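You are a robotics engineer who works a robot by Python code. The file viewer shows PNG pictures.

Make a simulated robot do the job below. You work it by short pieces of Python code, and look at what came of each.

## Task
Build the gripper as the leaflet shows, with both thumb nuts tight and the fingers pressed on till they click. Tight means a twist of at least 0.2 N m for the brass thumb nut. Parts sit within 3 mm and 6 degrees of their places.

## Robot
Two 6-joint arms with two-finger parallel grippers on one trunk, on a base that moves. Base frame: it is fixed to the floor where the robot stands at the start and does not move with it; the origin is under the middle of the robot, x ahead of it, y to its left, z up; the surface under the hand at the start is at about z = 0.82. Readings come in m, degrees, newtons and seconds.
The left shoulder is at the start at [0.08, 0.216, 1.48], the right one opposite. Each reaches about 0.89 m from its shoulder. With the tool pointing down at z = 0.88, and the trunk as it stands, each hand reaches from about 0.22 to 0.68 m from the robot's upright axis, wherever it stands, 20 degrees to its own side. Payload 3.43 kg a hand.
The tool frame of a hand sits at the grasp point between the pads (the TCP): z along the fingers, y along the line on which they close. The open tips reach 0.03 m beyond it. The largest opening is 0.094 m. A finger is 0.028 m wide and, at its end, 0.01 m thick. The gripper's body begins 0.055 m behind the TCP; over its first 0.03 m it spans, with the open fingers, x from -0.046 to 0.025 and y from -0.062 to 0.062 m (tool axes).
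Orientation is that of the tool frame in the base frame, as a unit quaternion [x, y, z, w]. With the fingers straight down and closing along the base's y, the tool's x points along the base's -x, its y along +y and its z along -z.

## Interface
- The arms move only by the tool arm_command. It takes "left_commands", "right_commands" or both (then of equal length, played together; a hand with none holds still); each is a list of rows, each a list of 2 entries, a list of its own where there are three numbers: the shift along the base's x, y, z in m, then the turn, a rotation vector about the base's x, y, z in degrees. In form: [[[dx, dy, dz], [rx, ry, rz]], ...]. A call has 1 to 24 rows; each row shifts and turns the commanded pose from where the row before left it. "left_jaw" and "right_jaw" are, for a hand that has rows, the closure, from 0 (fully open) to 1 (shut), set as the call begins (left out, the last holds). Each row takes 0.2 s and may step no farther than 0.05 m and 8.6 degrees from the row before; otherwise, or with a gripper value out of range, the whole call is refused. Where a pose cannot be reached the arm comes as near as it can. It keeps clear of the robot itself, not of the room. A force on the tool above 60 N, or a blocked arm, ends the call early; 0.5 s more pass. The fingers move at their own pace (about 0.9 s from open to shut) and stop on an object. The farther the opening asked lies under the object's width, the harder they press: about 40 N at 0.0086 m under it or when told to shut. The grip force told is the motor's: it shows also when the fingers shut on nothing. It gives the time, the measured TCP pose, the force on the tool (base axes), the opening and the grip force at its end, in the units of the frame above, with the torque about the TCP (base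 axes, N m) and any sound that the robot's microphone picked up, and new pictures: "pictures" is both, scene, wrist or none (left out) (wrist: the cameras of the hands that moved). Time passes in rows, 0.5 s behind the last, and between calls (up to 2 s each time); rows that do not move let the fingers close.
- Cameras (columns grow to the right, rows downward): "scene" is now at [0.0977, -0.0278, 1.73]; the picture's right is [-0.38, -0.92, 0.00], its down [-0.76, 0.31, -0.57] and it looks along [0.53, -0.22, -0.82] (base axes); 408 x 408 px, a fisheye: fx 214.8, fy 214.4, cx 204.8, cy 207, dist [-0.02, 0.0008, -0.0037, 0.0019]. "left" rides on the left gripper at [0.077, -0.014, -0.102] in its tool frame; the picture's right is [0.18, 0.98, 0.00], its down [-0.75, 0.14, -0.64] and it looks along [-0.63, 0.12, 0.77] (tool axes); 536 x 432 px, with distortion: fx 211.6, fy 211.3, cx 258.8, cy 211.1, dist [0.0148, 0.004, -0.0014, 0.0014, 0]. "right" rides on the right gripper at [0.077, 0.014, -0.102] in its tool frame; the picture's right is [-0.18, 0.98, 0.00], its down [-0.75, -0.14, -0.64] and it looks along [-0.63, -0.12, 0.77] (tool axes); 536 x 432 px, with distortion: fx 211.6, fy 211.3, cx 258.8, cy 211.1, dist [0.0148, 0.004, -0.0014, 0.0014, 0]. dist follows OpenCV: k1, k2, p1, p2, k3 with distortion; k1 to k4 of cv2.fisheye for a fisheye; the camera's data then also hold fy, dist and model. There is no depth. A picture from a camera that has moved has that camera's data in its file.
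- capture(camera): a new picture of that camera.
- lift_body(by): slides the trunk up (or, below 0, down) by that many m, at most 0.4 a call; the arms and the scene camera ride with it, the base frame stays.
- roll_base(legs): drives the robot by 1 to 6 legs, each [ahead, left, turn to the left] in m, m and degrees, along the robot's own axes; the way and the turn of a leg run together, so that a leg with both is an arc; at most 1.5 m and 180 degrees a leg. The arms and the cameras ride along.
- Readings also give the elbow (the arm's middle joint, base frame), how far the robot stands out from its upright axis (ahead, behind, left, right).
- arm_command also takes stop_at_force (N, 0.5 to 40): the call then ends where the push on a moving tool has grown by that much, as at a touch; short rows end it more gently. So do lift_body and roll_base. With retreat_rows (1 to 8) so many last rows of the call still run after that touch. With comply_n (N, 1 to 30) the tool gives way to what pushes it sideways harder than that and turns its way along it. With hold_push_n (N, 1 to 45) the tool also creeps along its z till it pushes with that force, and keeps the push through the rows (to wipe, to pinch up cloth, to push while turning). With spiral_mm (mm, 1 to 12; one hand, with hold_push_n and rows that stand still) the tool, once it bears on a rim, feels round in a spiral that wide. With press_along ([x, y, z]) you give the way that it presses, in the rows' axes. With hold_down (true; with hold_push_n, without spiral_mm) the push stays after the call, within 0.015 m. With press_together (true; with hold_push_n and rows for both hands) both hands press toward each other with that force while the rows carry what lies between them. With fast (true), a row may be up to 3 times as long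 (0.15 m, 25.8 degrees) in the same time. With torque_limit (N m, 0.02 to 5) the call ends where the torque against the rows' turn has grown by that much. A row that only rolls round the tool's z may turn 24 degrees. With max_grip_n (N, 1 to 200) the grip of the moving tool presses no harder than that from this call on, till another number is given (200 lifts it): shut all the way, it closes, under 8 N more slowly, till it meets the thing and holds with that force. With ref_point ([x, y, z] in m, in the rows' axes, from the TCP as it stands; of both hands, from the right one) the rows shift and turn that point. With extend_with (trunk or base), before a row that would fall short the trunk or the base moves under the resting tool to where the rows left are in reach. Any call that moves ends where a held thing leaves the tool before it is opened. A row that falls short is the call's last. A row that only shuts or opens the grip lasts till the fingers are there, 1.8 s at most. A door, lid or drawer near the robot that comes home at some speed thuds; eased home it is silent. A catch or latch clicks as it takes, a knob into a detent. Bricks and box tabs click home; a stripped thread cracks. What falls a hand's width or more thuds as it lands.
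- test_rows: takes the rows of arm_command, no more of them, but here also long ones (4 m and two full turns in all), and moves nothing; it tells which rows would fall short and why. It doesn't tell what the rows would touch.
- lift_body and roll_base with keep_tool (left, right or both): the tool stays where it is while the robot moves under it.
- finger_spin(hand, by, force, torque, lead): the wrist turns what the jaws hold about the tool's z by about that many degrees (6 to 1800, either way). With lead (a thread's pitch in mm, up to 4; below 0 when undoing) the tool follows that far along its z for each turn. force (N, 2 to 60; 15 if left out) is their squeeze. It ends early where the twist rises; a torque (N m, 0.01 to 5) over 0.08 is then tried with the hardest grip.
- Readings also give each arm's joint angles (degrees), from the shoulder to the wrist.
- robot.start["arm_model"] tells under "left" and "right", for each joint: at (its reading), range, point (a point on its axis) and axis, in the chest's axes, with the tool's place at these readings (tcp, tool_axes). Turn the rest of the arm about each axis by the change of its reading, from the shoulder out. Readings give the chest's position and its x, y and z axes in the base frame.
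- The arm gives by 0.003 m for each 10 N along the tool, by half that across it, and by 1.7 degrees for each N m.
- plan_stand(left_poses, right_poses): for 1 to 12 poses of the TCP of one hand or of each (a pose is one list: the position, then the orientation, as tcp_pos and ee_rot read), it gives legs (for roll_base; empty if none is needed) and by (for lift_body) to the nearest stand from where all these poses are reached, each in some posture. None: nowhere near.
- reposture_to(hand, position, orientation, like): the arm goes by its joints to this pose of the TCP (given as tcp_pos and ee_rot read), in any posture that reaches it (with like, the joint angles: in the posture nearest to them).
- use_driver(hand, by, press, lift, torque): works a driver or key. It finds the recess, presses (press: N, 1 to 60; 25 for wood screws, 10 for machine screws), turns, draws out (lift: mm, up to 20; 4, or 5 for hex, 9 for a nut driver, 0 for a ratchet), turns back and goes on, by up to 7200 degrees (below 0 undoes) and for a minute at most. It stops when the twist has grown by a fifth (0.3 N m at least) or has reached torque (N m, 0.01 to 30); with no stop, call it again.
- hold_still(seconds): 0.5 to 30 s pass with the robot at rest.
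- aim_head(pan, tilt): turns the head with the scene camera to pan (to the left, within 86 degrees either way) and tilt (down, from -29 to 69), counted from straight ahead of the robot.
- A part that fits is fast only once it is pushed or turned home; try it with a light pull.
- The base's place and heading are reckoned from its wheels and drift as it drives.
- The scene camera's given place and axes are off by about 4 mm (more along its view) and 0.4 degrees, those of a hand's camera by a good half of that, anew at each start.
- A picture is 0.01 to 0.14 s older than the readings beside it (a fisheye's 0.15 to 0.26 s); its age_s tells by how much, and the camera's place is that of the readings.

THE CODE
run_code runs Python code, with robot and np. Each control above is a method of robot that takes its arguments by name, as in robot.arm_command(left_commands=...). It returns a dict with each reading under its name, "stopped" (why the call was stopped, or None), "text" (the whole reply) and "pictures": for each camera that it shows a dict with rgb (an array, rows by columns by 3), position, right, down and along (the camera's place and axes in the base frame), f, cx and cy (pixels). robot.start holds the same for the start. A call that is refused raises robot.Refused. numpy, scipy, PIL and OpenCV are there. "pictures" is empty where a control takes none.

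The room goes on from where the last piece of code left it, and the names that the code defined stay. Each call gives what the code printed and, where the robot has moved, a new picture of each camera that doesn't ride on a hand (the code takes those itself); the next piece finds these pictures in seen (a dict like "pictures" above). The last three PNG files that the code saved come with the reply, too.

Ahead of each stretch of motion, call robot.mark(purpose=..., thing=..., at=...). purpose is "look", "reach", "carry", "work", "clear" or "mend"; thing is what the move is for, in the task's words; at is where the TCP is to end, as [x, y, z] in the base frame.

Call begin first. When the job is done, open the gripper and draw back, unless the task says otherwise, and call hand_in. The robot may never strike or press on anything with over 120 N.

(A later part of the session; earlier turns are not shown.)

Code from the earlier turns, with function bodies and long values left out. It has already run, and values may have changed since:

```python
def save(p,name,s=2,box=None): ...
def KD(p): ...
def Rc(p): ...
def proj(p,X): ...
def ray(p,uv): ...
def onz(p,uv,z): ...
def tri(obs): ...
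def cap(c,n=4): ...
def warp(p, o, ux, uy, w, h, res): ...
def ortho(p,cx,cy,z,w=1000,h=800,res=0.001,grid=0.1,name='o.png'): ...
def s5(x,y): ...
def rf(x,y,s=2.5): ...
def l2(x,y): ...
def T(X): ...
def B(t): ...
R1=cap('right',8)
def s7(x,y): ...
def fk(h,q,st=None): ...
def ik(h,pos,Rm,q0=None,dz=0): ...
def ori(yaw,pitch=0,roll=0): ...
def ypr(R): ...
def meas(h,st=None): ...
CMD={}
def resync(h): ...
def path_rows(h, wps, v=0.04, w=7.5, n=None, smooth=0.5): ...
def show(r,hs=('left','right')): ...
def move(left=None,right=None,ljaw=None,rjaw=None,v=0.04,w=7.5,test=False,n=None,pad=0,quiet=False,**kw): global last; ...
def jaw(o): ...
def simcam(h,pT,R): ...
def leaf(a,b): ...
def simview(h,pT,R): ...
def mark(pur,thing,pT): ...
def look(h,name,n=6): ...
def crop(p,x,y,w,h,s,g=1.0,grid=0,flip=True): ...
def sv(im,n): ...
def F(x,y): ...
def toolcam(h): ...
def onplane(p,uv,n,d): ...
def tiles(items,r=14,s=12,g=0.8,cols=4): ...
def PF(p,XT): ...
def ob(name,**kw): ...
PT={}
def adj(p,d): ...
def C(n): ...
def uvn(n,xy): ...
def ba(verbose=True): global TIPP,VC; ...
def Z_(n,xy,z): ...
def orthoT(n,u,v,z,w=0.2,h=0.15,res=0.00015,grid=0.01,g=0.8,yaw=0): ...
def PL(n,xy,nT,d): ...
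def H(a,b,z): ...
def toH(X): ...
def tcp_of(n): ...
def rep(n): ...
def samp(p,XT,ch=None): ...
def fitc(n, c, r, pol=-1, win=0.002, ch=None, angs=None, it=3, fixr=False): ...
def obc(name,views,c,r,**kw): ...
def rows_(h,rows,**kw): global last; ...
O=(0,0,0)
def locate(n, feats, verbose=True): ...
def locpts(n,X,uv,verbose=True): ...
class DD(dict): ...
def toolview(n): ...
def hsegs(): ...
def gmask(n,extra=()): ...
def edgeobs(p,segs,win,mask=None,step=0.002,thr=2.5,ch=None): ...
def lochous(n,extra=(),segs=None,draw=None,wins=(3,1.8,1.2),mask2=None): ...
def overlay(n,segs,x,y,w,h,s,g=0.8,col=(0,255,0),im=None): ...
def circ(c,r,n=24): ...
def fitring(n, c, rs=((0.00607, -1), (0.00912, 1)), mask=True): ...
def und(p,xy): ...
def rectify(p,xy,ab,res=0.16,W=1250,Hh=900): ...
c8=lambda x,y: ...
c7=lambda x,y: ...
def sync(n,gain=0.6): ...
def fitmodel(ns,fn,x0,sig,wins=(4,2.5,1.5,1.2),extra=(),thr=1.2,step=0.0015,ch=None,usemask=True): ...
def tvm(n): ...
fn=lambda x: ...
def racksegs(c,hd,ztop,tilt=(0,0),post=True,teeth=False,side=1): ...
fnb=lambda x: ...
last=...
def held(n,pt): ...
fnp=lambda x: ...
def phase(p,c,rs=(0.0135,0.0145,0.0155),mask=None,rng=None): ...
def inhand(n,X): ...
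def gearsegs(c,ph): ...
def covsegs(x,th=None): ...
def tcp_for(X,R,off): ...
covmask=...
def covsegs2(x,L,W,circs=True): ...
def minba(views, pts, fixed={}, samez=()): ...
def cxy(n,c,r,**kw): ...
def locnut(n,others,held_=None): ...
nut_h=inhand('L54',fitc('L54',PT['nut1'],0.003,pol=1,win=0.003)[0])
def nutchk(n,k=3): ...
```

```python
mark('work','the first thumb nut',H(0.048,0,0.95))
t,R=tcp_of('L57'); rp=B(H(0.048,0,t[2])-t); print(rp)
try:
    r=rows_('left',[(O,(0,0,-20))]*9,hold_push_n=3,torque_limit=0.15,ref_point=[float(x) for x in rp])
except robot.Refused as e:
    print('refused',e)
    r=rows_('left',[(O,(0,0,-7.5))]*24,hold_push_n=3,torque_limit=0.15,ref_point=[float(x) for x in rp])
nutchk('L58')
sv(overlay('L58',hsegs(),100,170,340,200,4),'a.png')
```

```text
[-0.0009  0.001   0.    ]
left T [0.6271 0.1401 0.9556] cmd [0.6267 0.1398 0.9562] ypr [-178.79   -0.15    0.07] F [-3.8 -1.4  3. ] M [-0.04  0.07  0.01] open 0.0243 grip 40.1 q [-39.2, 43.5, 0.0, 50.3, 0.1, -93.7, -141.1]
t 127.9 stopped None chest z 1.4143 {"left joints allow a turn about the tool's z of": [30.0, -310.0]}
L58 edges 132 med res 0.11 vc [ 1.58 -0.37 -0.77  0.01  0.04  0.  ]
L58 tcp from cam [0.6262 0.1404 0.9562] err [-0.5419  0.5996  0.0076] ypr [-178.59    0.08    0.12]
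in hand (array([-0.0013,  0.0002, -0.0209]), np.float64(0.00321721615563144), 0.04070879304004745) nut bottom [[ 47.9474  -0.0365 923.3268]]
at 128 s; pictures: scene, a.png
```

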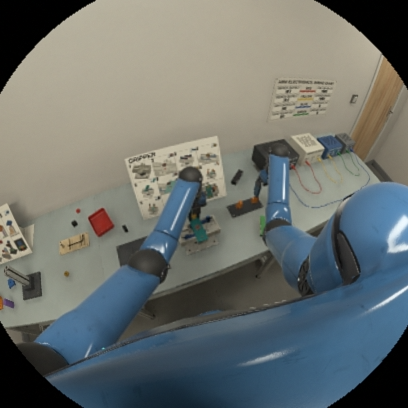

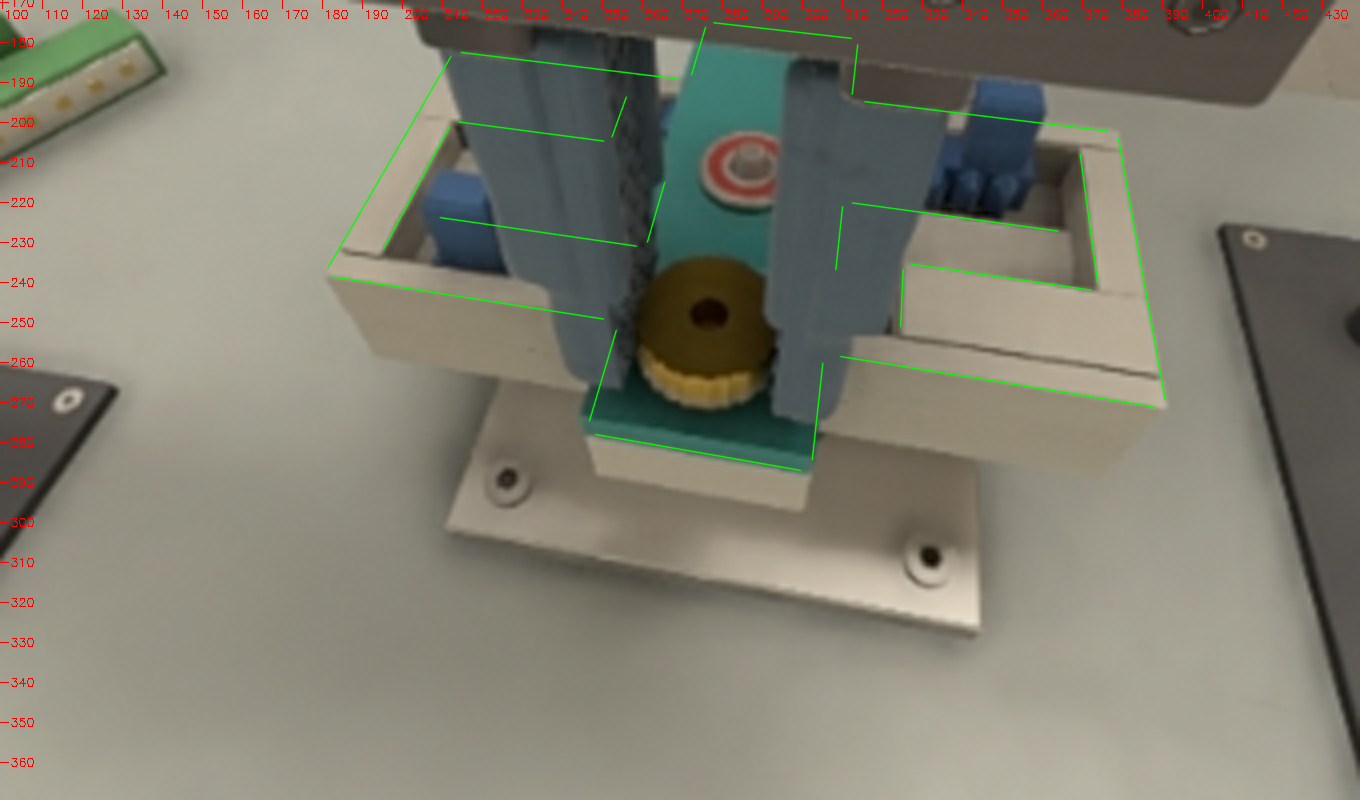

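```python
r=rows_('left',[(O,O),(O,O),((0.0004,-0.0001,0),O)]+[(O,(0,0,22.5))]*8,left_jaw=jaw(0.034))
look('left','L59',3); lochous('L59',[(-.015,.015,-.014,.014,.019,.034)],mask2=covmask('L59')); print(toH(held('L59',[0,0,-0.025]))*1e3)
def nutz(n,a,z0):
    c=fitc(n,H(a,0,z0),0.0031,pol=1,win=0.002)[0]; p=C(n); o=T(p['position']); d=c-o; ax=H(a,0,0)
    s=((ax-o)[:2]@d[:2])/(d[:2]@d[:2]); return toH(o+s*d)[0]*1e3
print(nutz('L59',0.048,0.9353))
sv(crop(L59,225,215,105,85,10,0.7,10),'a.png')
```

```text
left T [0.627  0.1408 0.954 ] cmd [0.6271 0.1397 0.9562] ypr [ 1.83 -0.15  0.07] F [ 0.   0.4 -0.2] M [ 0.03 -0.03 -0.02] open 0.0342 grip 0.1 q [-39.1, 43.6, 0.0, 49.9, 0.0, -93.6, 39.2]
t 131.9 stopped None chest z 1.4147 {"left joints allow a turn about the tool's z of": [210.0, -130.0]}
L59 edges 265 med res 0.20 vc [-0.14  0.13 -1.63  0.02  0.02 -0.01]
L59 tcp from cam [0.6259 0.14   0.9551] err [-1.2205  0.2992 -1.1151] ypr [ 1.78 -0.13 -0.  ]
[[ 46.453   -0.1398 930.0606]]
[ 47.9901   0.0535 935.183 ]
at 132 s; pictures: scene, a.png
```

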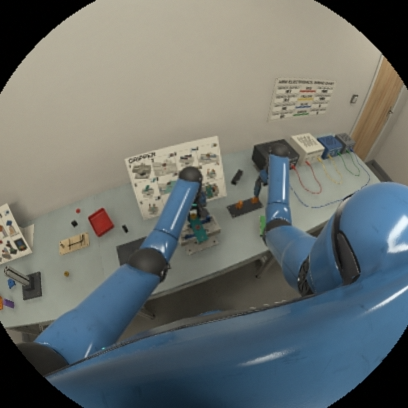

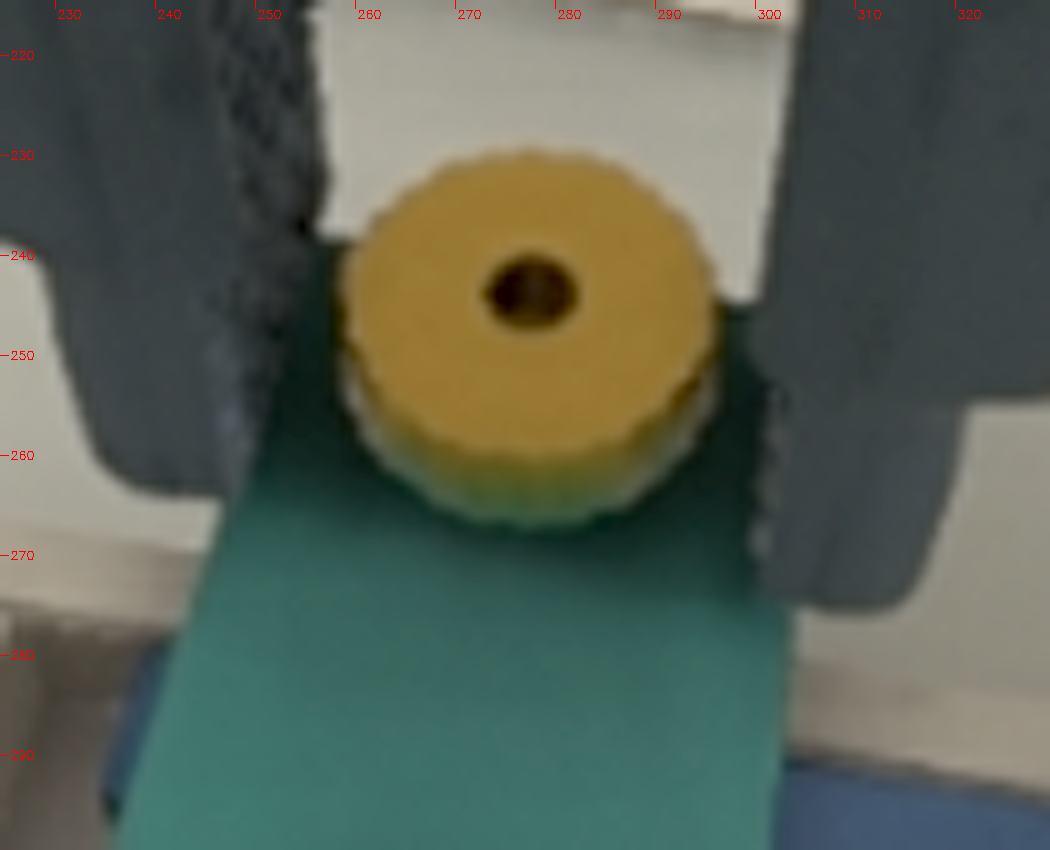

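```python
r=rows_('left',[((0.0006,0,0.0012),O),((0.0005,0.0001,0.0012),O)])
look('left','L60',3); lochous('L60',[(-.015,.015,-.014,.014,.019,.034)],mask2=covmask('L60')); o=toH(held('L60',[0,0,-0.025]))[0]*1e3; print(o)
if np.hypot(o[0]-48,o[1])<1.0:
    r=robot.finger_spin(hand='left',by=1800,lead=1.0,torque=0.3); last=r; resync('left'); show(r,['left'])
    look('left','L61',3); lochous('L61',[(-.015,.015,-.014,.014,.019,.034)],mask2=covmask('L61')); print(toH(held('L61',[0,0,-0.025]))*1e3)
    print(nutz('L61',0.048,tcp_of('L61')[0][2]-0.0225))
    sv(crop(L61,205,200,145,110,8,0.7,10),'a.png')
```

```text
left T [0.6279 0.141  0.9569] cmd [0.6282 0.1398 0.9586] ypr [ 1.57 -0.11 -0.04] F [ 0.1 -0.4  0.2] M [-0.01  0.01  0.01] open 0.0342 grip 0.0 q [-39.0, 43.6, 0.0, 50.2, 0.1, -93.9, 38.9]
t 132.4 stopped None chest z 1.4147 {"left joints allow a turn about the tool's z of": [210.0, -130.0]}
L60 edges 272 med res 0.20 vc [ 0.43 -0.52 -1.11  0.03 -0.    0.03]
L60 tcp from cam [0.6266 0.1406 0.9572] err [-1.6181  0.7945 -1.3275] ypr [ 1.58 -0.13  0.03]
[ 47.1692   0.4511 932.2485]
left T [0.628  0.1399 0.9543] cmd [0.6279 0.1399 0.9544] ypr [68.13 -0.39  0.33] F [ 0.7  0.3 -0.5] M [-0.02 -0.03  0.04] open 0.0384 grip 0.1 q [-39.0, 43.9, 0.0, 49.2, 0.4, -93.3, 105.3]
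t 204.9 stopped the twist at the wrist rose to the torque asked for chest z 1.4147 {'left_mean force': [-0.36, 0.41, 0.48], 'right_mean force': [-0.3, 0.13, -0.22], 'fingers rolled': 1306.0, 'strokes': 11}
L61 edges 95 med res 0.23 vc [ 1.7   0.25 -1.19  0.    0.04  0.01]
L61 tcp from cam [0.6285 0.1389 0.9545] err [ 0.6462 -1.0321  0.0839] ypr [68.03 -0.32  0.3 ]
[[ 48.9309  -1.3679 929.5148]]
[ 48.768   -0.1687 931.6112]
at 205 s; pictures: scene, a.png
```

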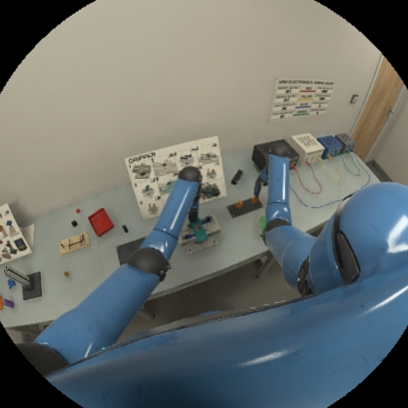

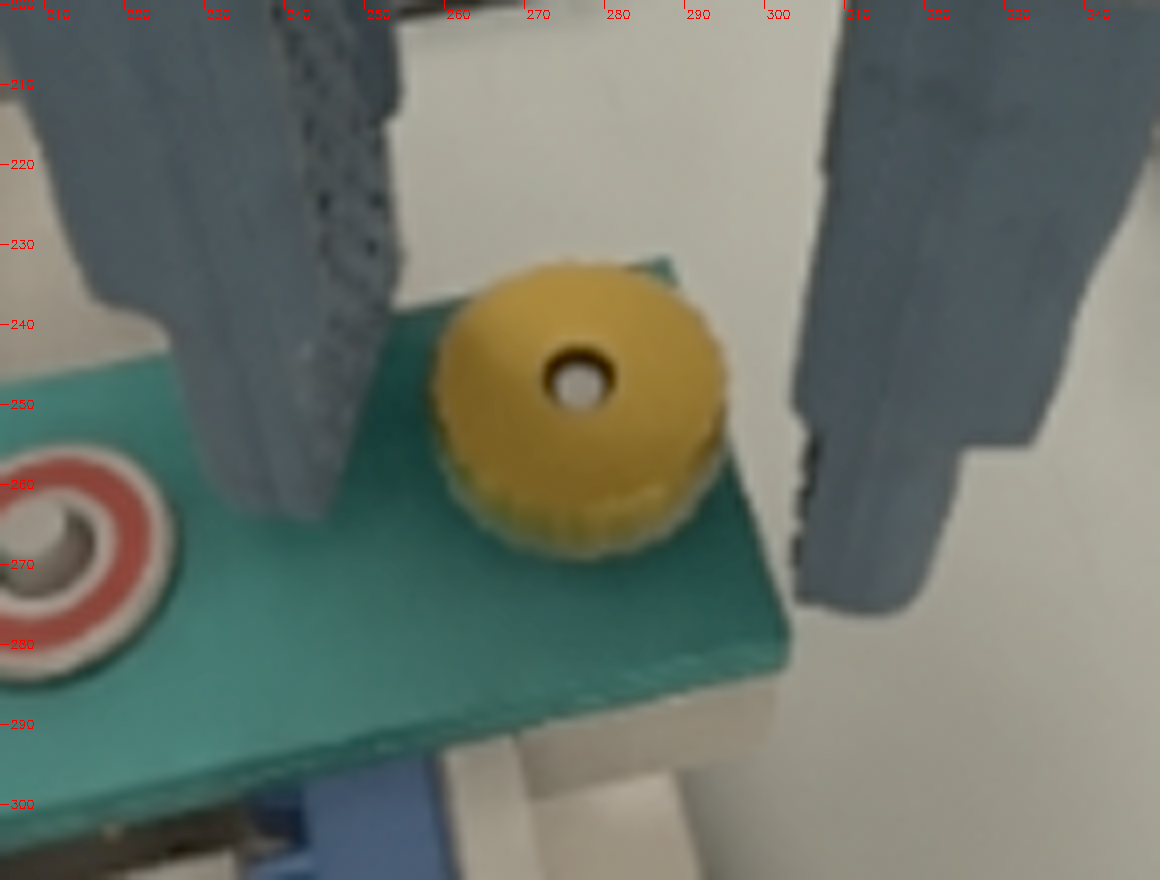

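```python
sync('L61',0.5)
mark('reach','the second thumb nut',(0.591,0.7818,0.8555))
p0=T(CMD['left'][0])
wp=[(p0+[0,0,0.022],ori(68)),((0.618,0.27,0.975),ori(52)),((0.592,0.76,0.905),ori(4)),((0.590,0.781,0.874),ori(1.5))]
r=move(left=wp,test=True,v=0.045)
if 'every row' in r['text']:
    r=move(left=wp,v=0.045)
    look('left','L62',4); rep('L62')
    sv(crop(L62,0,150,536,220,2.7,0.8,20),'a.png')
    print(fitc('L62',PT['nut2'],0.0125,ch=(1,1,-2),win=0.005))
```

```text
17 rows; every row is in reach
left T [0.5905 0.7826 0.8714] cmd [0.59  0.781 0.874] ypr [ 1.57  0.04 -0.11] F [-0.4 -0.3  0.3] M [-0.02 -0.01 -0.02] open 0.0384 grip 0.1 q [31.1, 27.4, 0.0, 63.4, 0.1, -90.8, -31.3]
t 208.8 stopped None chest z 1.4147 {"left joints allow a turn about the tool's z of": [140.0, -200.0]}
L62 tcp from cam [0.5904 0.7823 0.8719] err [ 0.4409  1.2517 -2.0839] ypr [ 1.52  0.03 -0.07]
(array([0.5904, 0.782 , 0.834 ]), np.float64(0.01270607002990548), 0.18616435405740833)
at 209 s; pictures: scene, a.png
```

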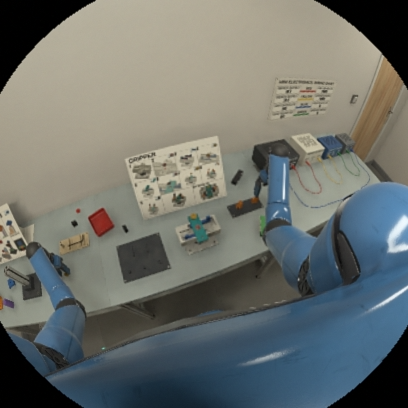

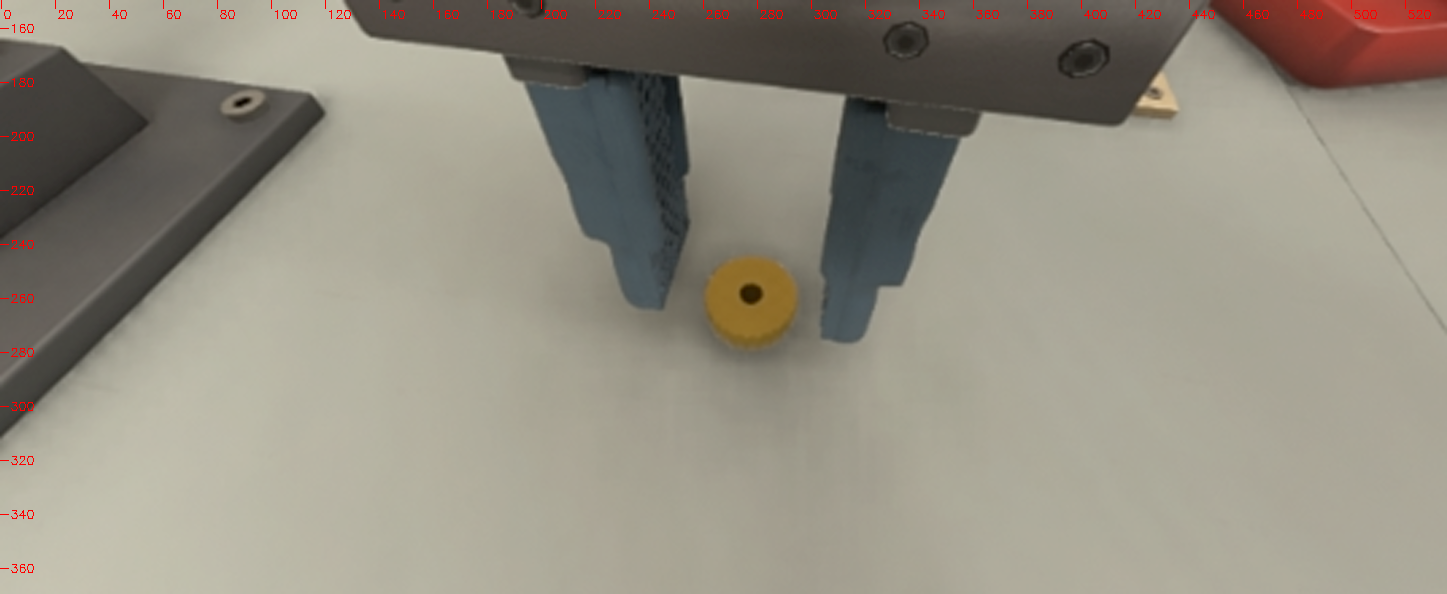

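```python
o=inhand('L62',fitc('L62',PT['nut2'],0.003,pol=1,win=0.003)[0]); print(o)
dz=o[2]+0.0213
r=rows_('left',[((0,0,dz*0.3),O),((0,0,dz*0.5),O),((0,0,dz*0.2),O)])
r=rows_('left',[(O,O)],left_jaw=1,max_grip_n=40)
look('left','L63',4); rep('L63')
zs=np.mean([tcp_of('L63')[0][2],last['left_tcp_pos'][2]]); 
nut_h=fitc(toolview('L63'),(0,0,0.834-zs),0.003,pol=1,win=0.003)[0]; print(nut_h)
sv(crop(L63,225,215,105,75,10,0.7,10),'b.png')
```

```text
[ 0.0007 -0.0001 -0.0379]
left T [0.5899 0.7815 0.8564] cmd [0.59   0.781  0.8574] ypr [ 1.57 -0.    0.  ] F [ 0.5 -0.5  0.7] M [-0.02 -0.01 -0.02] open 0.0384 grip 0.0 q [31.0, 27.7, 0.0, 60.2, 0.0, -87.8, -31.1]
t 209.6 stopped None chest z 1.4147 {"left joints allow a turn about the tool's z of": [140.0, -200.0]}
left T [0.5892 0.7815 0.8554] cmd [0.59   0.781  0.8574] ypr [ 1.57 -0.    0.  ] F [ 0.6 -0.8  0. ] M [-0.02 -0.02  0.02] open 0.0245 grip 39.9 q [31.0, 27.7, 0.0, 60.0, 0.0, -87.7, -31.1]
t 210.6 stopped None chest z 1.4147 {'left_mean force': [0.19, -0.09, -0.09], 'right_mean force': [0.27, -0.05, 0.04], "left joints allow a turn about the tool's z of": [140.0, -200.0]}
L63 tcp from cam [0.5891 0.7808 0.8556] err [-0.859  -0.1942 -1.7825] ypr [ 1.51 -0.05  0.03]
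[ 0.0003  0.0002 -0.0215]
at 211 s; pictures: scene, b.png
```

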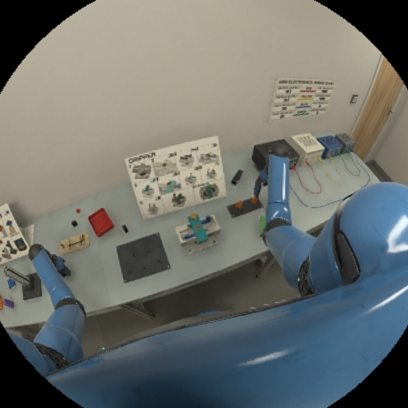

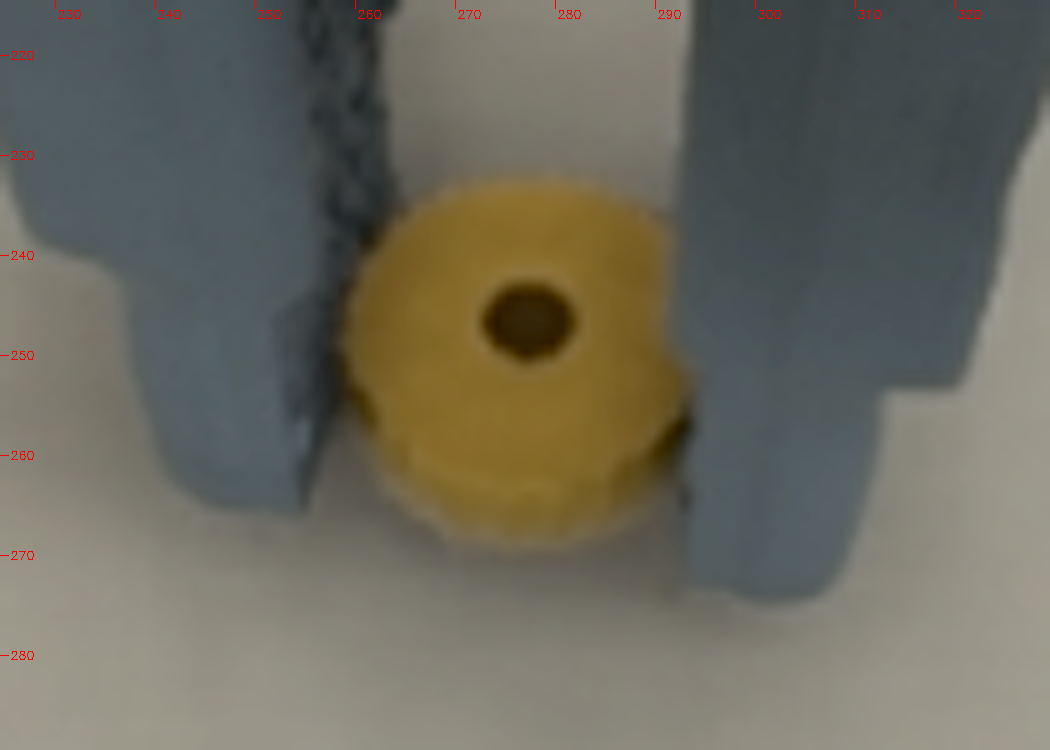

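```python
sync('L63',0.7)
Rg=ori(1.5); g=tcp_for(H(-0.0472,0,0.9295+0.004+0.014),Rg,nut_h); p0=T(CMD['left'][0])
wp=[(p0+[0.0,-0.004,0.025],Rg),((0.555,0.28,0.97),Rg),(g+[0.002,0.015,0.01],Rg),(g,Rg)]
r=move(left=wp,test=True,v=0.042)
def nutchk(n,k=3):
    look('left',n,k); lochous(n,[(-.015,.015,-.014,.014,.019,.034)],mask2=covmask(n)); c=fitc(toolview(n),nut_h,0.003,pol=1,win=0.0015); print('in hand',c,'nut bottom',toH(held(n,nut_h-[0,0,0.014]))*1e3)
if 'every row' in r['text']:
    mark('carry','the second thumb nut',H(-0.048,0,0.957))
    r=move(left=wp,v=0.042)
    nutchk('L64')
    sv(overlay('L64',hsegs(),100,170,340,160,4),'a.png')
```

```text
18 rows; every row is in reach
left T [0.531  0.1397 0.9703] cmd [0.5319 0.1375 0.969 ] ypr [ 1.57 -0.    0.  ] F [-0.4 -0.3 -0.8] M [ 0.    0.03 -0.02] open 0.0245 grip 39.9 q [-45.6, 29.1, 0.0, 78.1, 0.0, -107.2, 45.6]
t 214.8 stopped None chest z 1.4147 {"left joints allow a turn about the tool's z of": [210.0, -120.0]}
L64 edges 140 med res 0.10 vc [ 0.72 -0.7  -1.31  0.02  0.02  0.01]
L64 tcp from cam [0.5297 0.14   0.9698] err [-2.2083  2.5327  0.8148] ypr [ 1.61  0.07 -0.05]
in hand (array([ 0.0004,  0.0002, -0.0215]), np.float64(0.0032002517817104835), 0.039819339682128314) nut bottom [[-49.3003   2.5576 934.3152]]
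at 215 s; pictures: scene, a.png
```

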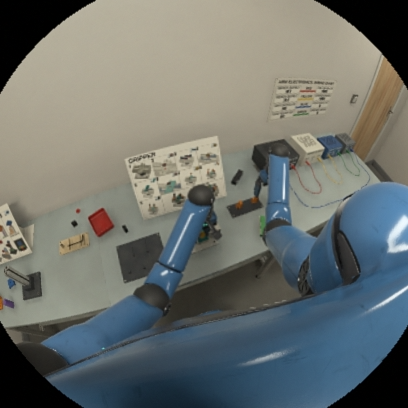

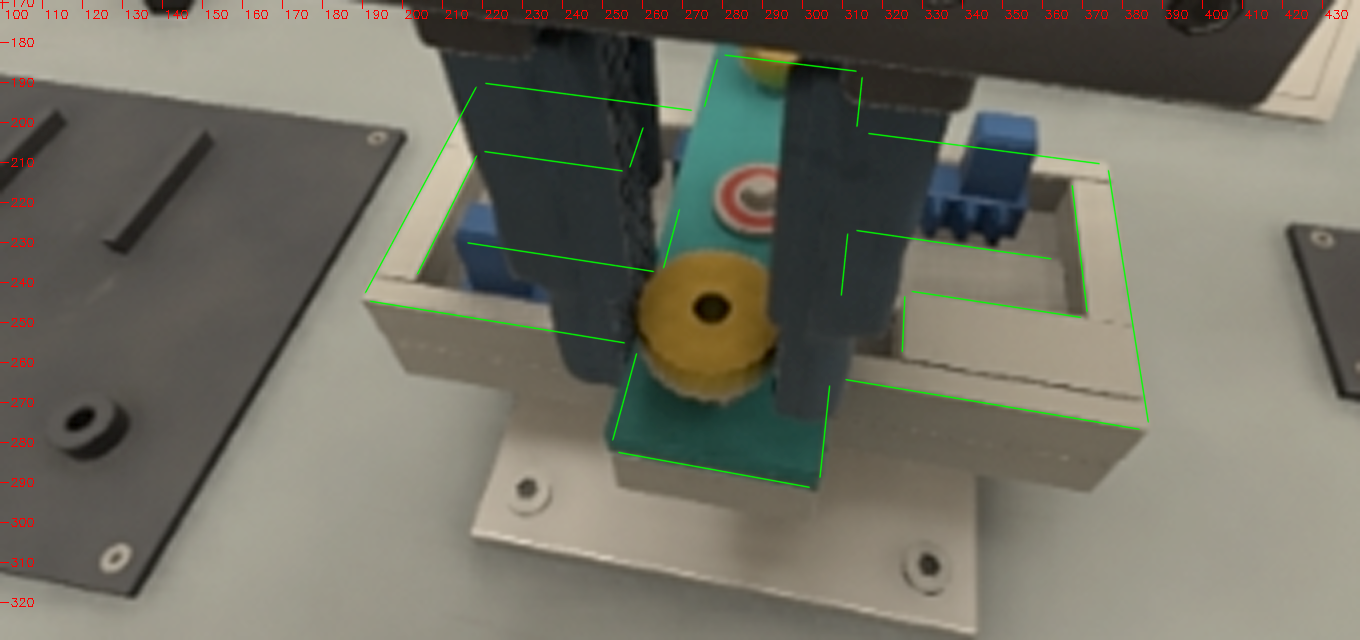

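```python
r=rows_('left',[((0.0005,-0.0011,-0.001),O),((0.0005,-0.001,-0.001),O)])
nutchk('L65')
o=toH(held('L65',nut_h-[0,0,0.014]))[0]*1e3
if np.hypot(o[0]+48,o[1])<0.6:
    r=rows_('left',[((0,0,-0.0007),O)]*16,stop_at_force=3)
    nutchk('L66')
```

```text
left T [0.5333 0.1361 0.9681] cmd [0.5329 0.1354 0.967 ] ypr [ 1.57 -0.04  0.11] F [ 0.1  0.1 -0.3] M [-0.01  0.    0.  ] open 0.0245 grip 39.4 q [-45.8, 29.7, 0.0, 76.7, 0.0, -106.5, 45.7]
t 215.5 stopped None chest z 1.4147 {"left joints allow a turn about the tool's z of": [210.0, -120.0]}
L65 edges 142 med res 0.11 vc [ 0.97 -0.79 -1.5   0.02  0.02  0.04]
L65 tcp from cam [0.5314 0.1365 0.9678] err [-1.4614  1.101   0.7651] ypr [ 1.7  -0.07  0.09]
in hand (array([ 0.0004,  0.0002, -0.0215]), np.float64(0.003197686904446277), 0.040700927599296485) nut bottom [[-47.7327  -0.9298 932.2622]]
at 216 s; pictures: scene
```

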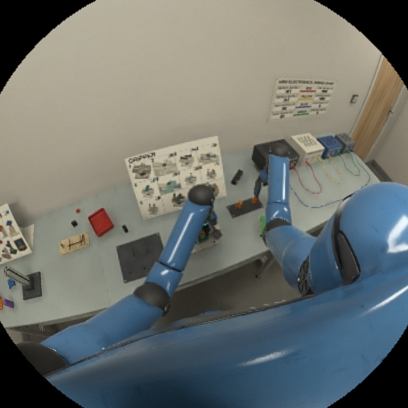

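```python
r=rows_('left',[((-0.0001,0.0002,-0.0007),O),((0,0.0002,-0.0007),O),((0,0.0001,-0.0007),O)]+[((0,0,-0.0007),O)]*13,stop_at_force=3)
nutchk('L66')
```

```text
left T [0.5327 0.1372 0.96  ] cmd [0.5326 0.1374 0.9604] ypr [ 1.72 -0.15  0.07] F [-2.6  0.9  1.2] M [0.03 0.07 0.03] open 0.0245 grip 40.3 q [-45.7, 29.6, 0.0, 75.7, 0.0, -105.6, 45.6]
t 218.3 stopped stopped in row 11 (left hand): the force on the tool changed by as much as was asked; the commanded pose now lies on the row's line, as far along as the tool got chest z 1.4141 {"left joints allow a turn about the tool's z of": [210.0, -120.0], 'stopped in row 11 (left hand)': "the force on the tool changed by as much as was asked; the commanded pose now lies on the row's line, as far along as the tool got"}
L66 edges 138 med res 0.10 vc [ 0.35 -1.14 -0.82  0.03  0.01 -0.01]
L66 tcp from cam [0.5316 0.1371 0.9616] err [-0.9621 -0.3085  1.173 ] ypr [ 1.57 -0.28  0.17]
in hand (array([ 0.0004,  0.0002, -0.0215]), np.float64(0.003159560797785806), 0.039413368929524815) nut bottom [[-47.642  -0.244 926.047]]
at 218 s; pictures: scene
```

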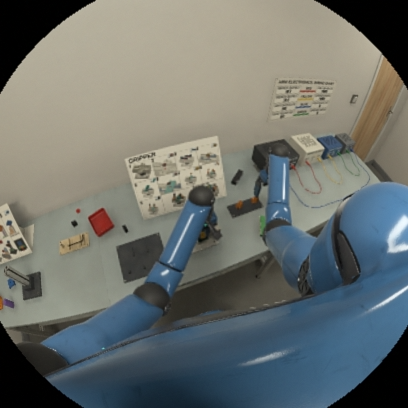

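```python
r=rows_('left',[((-0.0003,0.0001,-0.0003),O),((-0.0002,0.0001,-0.0005),O)]+[((0,0,-0.0007),O)]*9,stop_at_force=4)
nutchk('L67')
```

```text
left T [0.5323 0.1374 0.9579] cmd [0.5321 0.1375 0.9579] ypr [ 1.72 -0.08  0.22] F [0.2 2.8 1.1] M [ 0.05 -0.01  0.06] open 0.0244 grip 39.9 q [-45.8, 29.3, 0.0, 75.5, -0.2, -105.0, 45.7]
t 220.3 stopped stopped in row 7 (left hand): the force on the tool changed by as much as was asked; the commanded pose now lies on the row's line, as far along as the tool got chest z 1.4151 {"left joints allow a turn about the tool's z of": [210.0, -120.0], 'stopped in row 7 (left hand)': "the force on the tool changed by as much as was asked; the commanded pose now lies on the row's line, as far along as the tool got"}
L67 edges 135 med res 0.11 vc [-0.59 -1.18 -1.93  0.03 -0.02 -0.  ]
L67 tcp from cam [0.531  0.1374 0.9576] err [-1.0828 -0.0892 -0.24  ] ypr [1.64 0.13 0.24]
in hand (array([ 0.0001,  0.0002, -0.0215]), np.float64(0.003159044387575188), 0.04160174708322108) nut bottom [[-48.0258   0.1257 922.1123]]
at 220 s; pictures: scene
```

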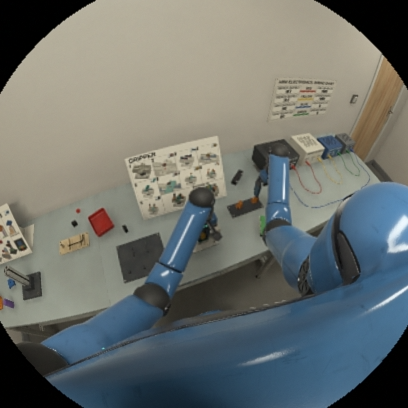

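```python
mark('work','the second thumb nut',H(-0.048,0,0.953))
r=rows_('left',[((0,0.0004,0),(0,0,-8))]+[(O,(0,0,-21.5))]*8,hold_push_n=3,torque_limit=0.15)
nutchk('L68')
o=toH(held('L68',nut_h-[0,0,0.014]))[0]*1e3
sv(overlay('L68',hsegs(),100,200,340,200,4),'a.png')
```

```text
left T [0.5316 0.137  0.9559] cmd [0.5321 0.1368 0.9561] ypr [-178.43    0.08   -0.22] F [-1.8  4.1  3.6] M [0.   0.   0.03] open 0.0245 grip 40.0 q [-45.8, 29.4, 0.0, 75.2, -0.1, -104.9, -134.3]
t 222.9 stopped None chest z 1.4141 {"left joints allow a turn about the tool's z of": [30.0, -300.0]}
L68 edges 270 med res 0.20 vc [ 0.86  1.26 -0.81  0.    0.03 -0.01]
L68 tcp from cam [0.532  0.1378 0.9571] err [-0.0925  1.0387  0.9867] ypr [-178.41    0.1    -0.21]
in hand (array([ 0.0002,  0.0002, -0.0215]), np.float64(0.003229410986101511), 0.059421539861179457) nut bottom [[-47.8259   0.106  921.5991]]
at 223 s; pictures: scene, a.png
```

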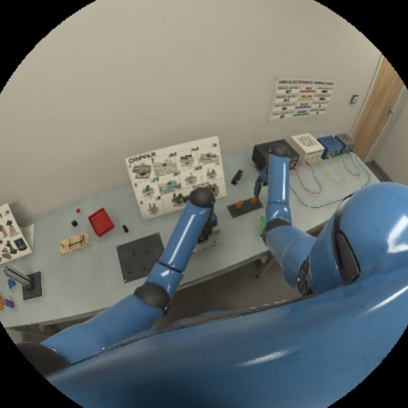

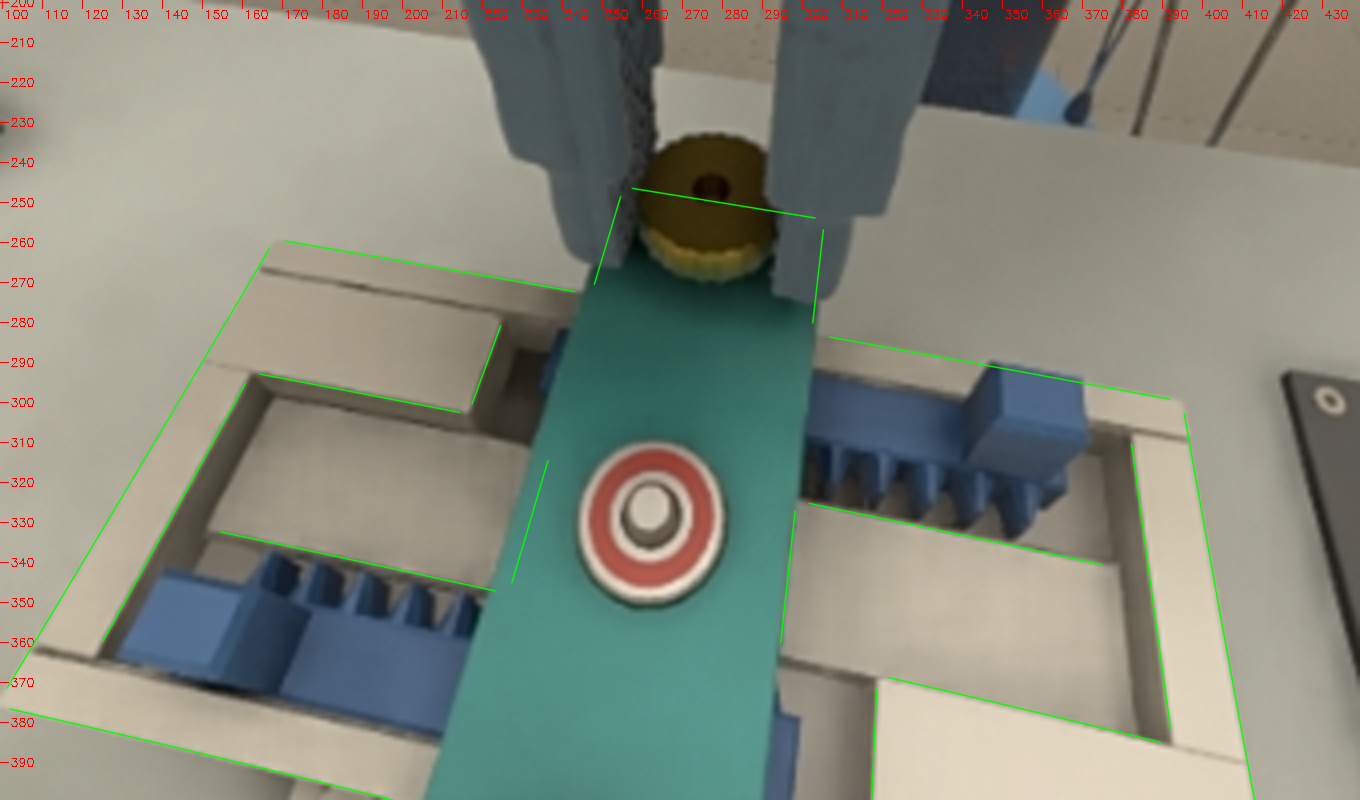

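```python
r=rows_('left',[(O,O),(O,O),((0,0.0004,0.001),(0,0,8))]+[(O,(0,0,23.2))]*10,left_jaw=jaw(0.034))
look('left','L69',3); lochous('L69',[(-.015,.015,-.014,.014,.019,.034)],mask2=covmask('L69')); o=toH(held('L69',[0,0,-0.025]))[0]*1e3; print(o,nutz('L69',-0.048,0.9356))
if np.hypot(o[0]+48,o[1])<1.1:
    r=robot.finger_spin(hand='left',by=1800,lead=1.0,torque=0.3); last=r; resync('left'); show(r,['left'])
    look('left','L70',3); lochous('L70',[(-.015,.015,-.014,.014,.019,.034)],mask2=covmask('L70')); print(toH(held('L70',[0,0,-0.025]))*1e3)
    print(nutz('L70',-0.048,0.9316))
    sv(crop(L70,205,200,145,110,8,0.7,10),'a.png')
```

```text
left T [0.5328 0.1364 0.9571] cmd [0.5321 0.1372 0.9571] ypr [61.79  0.04  0.23] F [ 0.6 -0.8 -0.8] M [ 0.02  0.01 -0.02] open 0.0343 grip 0.0 q [-45.8, 29.4, 0.0, 75.1, -0.1, -104.7, 105.9]
t 227.2 stopped None chest z 1.4154 {"left joints allow a turn about the tool's z of": [270.0, -60.0]}
L69 edges 188 med res 0.20 vc [ 0.76 -1.76 -0.23  0.04  0.03  0.01]
L69 tcp from cam [0.532  0.1357 0.9555] err [-0.0371 -1.5126 -1.6652] ypr [61.92  0.2   0.23]
[-47.4791  -1.8829 930.4621] [-47.8961  -0.0345 934.6279]
at 227 s; pictures: scene
```

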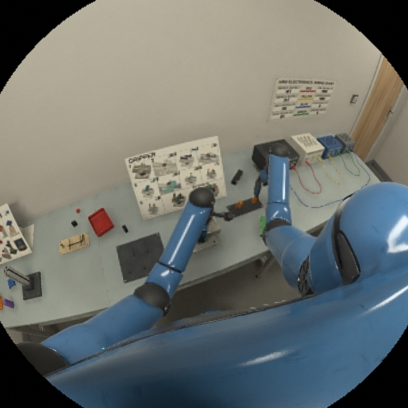

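```python
r=rows_('left',[((-0.0002,0.0006,0.0005),O),((-0.0002,0.0006,0.0005),O)])
look('left','L69b',3); lochous('L69b',[(-.015,.015,-.014,.014,.019,.034)],mask2=covmask('L69b')); o=toH(held('L69b',[0,0,-0.025]))[0]*1e3; print(o,nutz('L69b',-0.048,0.9356))
if np.hypot(o[0]+48,o[1])<1.3:
    r=robot.finger_spin(hand='left',by=1800,lead=1.0,torque=0.3); last=r; resync('left'); show(r,['left'])
    look('left','L70',3); lochous('L70',[(-.015,.015,-.014,.014,.019,.034)],mask2=covmask('L70')); print(toH(held('L70',[0,0,-0.025]))*1e3)
    print(nutz('L70',-0.048,0.9316))
    sv(crop(L70,205,200,145,110,8,0.7,10),'a.png')
```

```text
left T [0.5309 0.1385 0.9578] cmd [0.5317 0.1384 0.9581] ypr [61.56  0.06  0.34] F [-0.7  1.   0.3] M [-0.02 -0.01 -0.02] open 0.0343 grip 0.1 q [-45.7, 29.2, 0.0, 75.8, -0.1, -105.1, 105.7]
t 227.9 stopped None chest z 1.4154 {"left joints allow a turn about the tool's z of": [270.0, -60.0]}
L69b edges 187 med res 0.19 vc [-0.16 -0.52 -0.87  0.03  0.02 -0.02]
L69b tcp from cam [0.5312 0.1368 0.9571] err [-0.4522 -1.5167 -1.0669] ypr [61.66  0.14  0.21]
[-48.266   -0.6936 932.0608] [-47.7103  -0.103  934.3622]
left T [0.5325 0.1375 0.9536] cmd [0.5329 0.1374 0.9541] ypr [-14.41   0.72   0.11] F [ 0.3 -0.2  0.2] M [ 0.02  0.01 -0.02] open 0.0393 grip 0.1 q [-45.8, 28.8, 0.0, 75.7, -0.4, -103.9, 29.5]
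t 291.9 stopped the twist at the wrist rose to the torque asked for chest z 1.4154 {'left_mean force': [0.11, 0.25, 0.69], 'right_mean force': [0.06, 0.15, 0.07], 'fingers rolled': 1268.0, 'strokes': 10}
L70 edges 101 med res 0.11 vc [ 0.06 -0.75 -0.51  0.01  0.    0.01]
L70 tcp from cam [0.5314 0.1373 0.9539] err [-1.4058 -0.1027 -0.2118] ypr [-14.54   0.69   0.06]
[[-47.6847  -0.3676 928.8597]]
[-47.9917   0.0841 931.654 ]
at 292 s; pictures: scene, a.png
```

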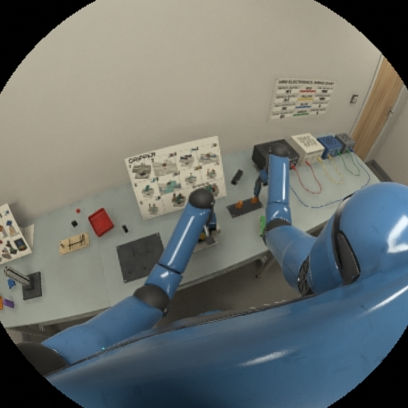

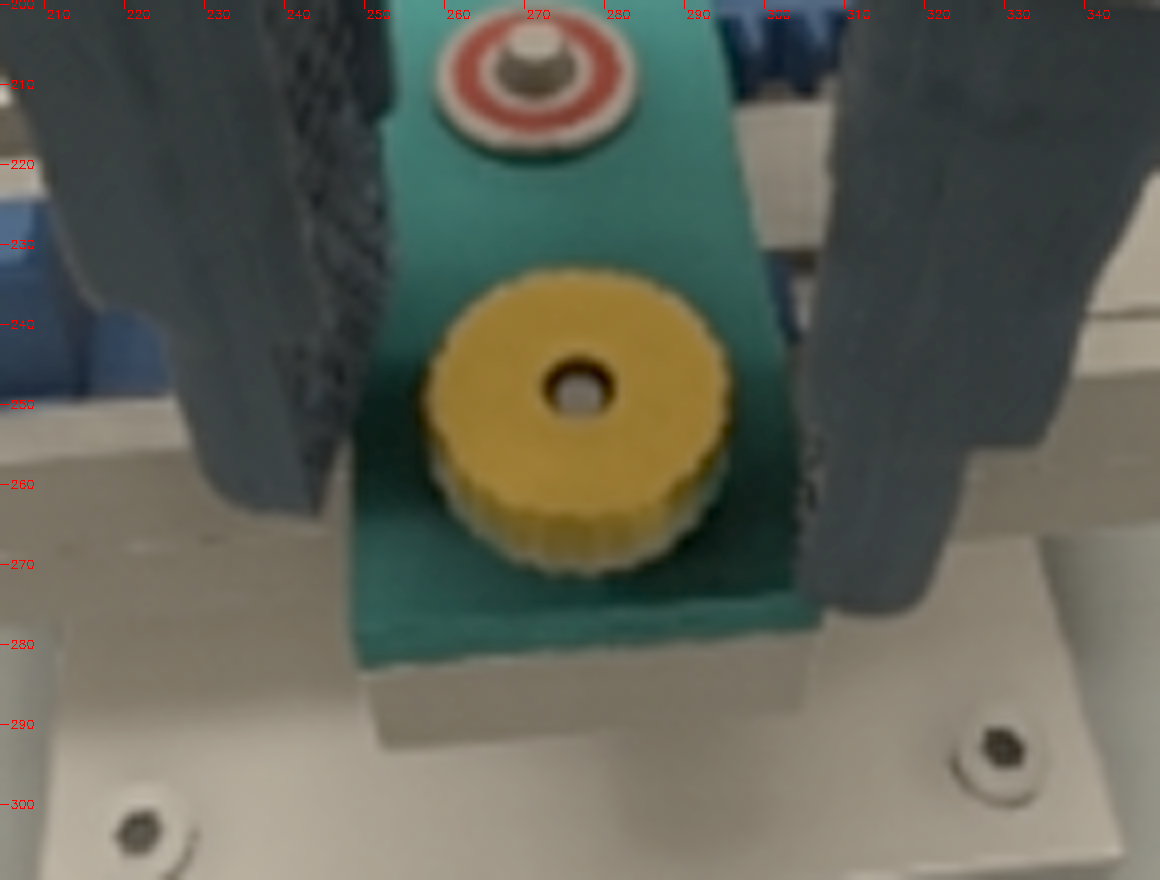

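```python
look('right','R3',8); rep('R3')
sv(crop(R3,0,150,440,200,3.3,0.8,20),'a.png')
sv(np.hstack([crop(R1,165,225,70,75,9,0.6,10),crop(R1,322,205,70,75,9,0.6,10)]),'b.png')
sv(np.vstack([crop(L27,376,190,160,100,8,0.8,10),crop(L50,376,150,160,100,8,0.8,10)]),'c.png')
```

```text
R3 tcp from cam [ 0.6308 -0.1999  0.9658] err [0.8334 0.1287 0.8209] ypr [-0.01 -0.09  0.04]
at 292 s; pictures: a.png, b.png, c.png
```

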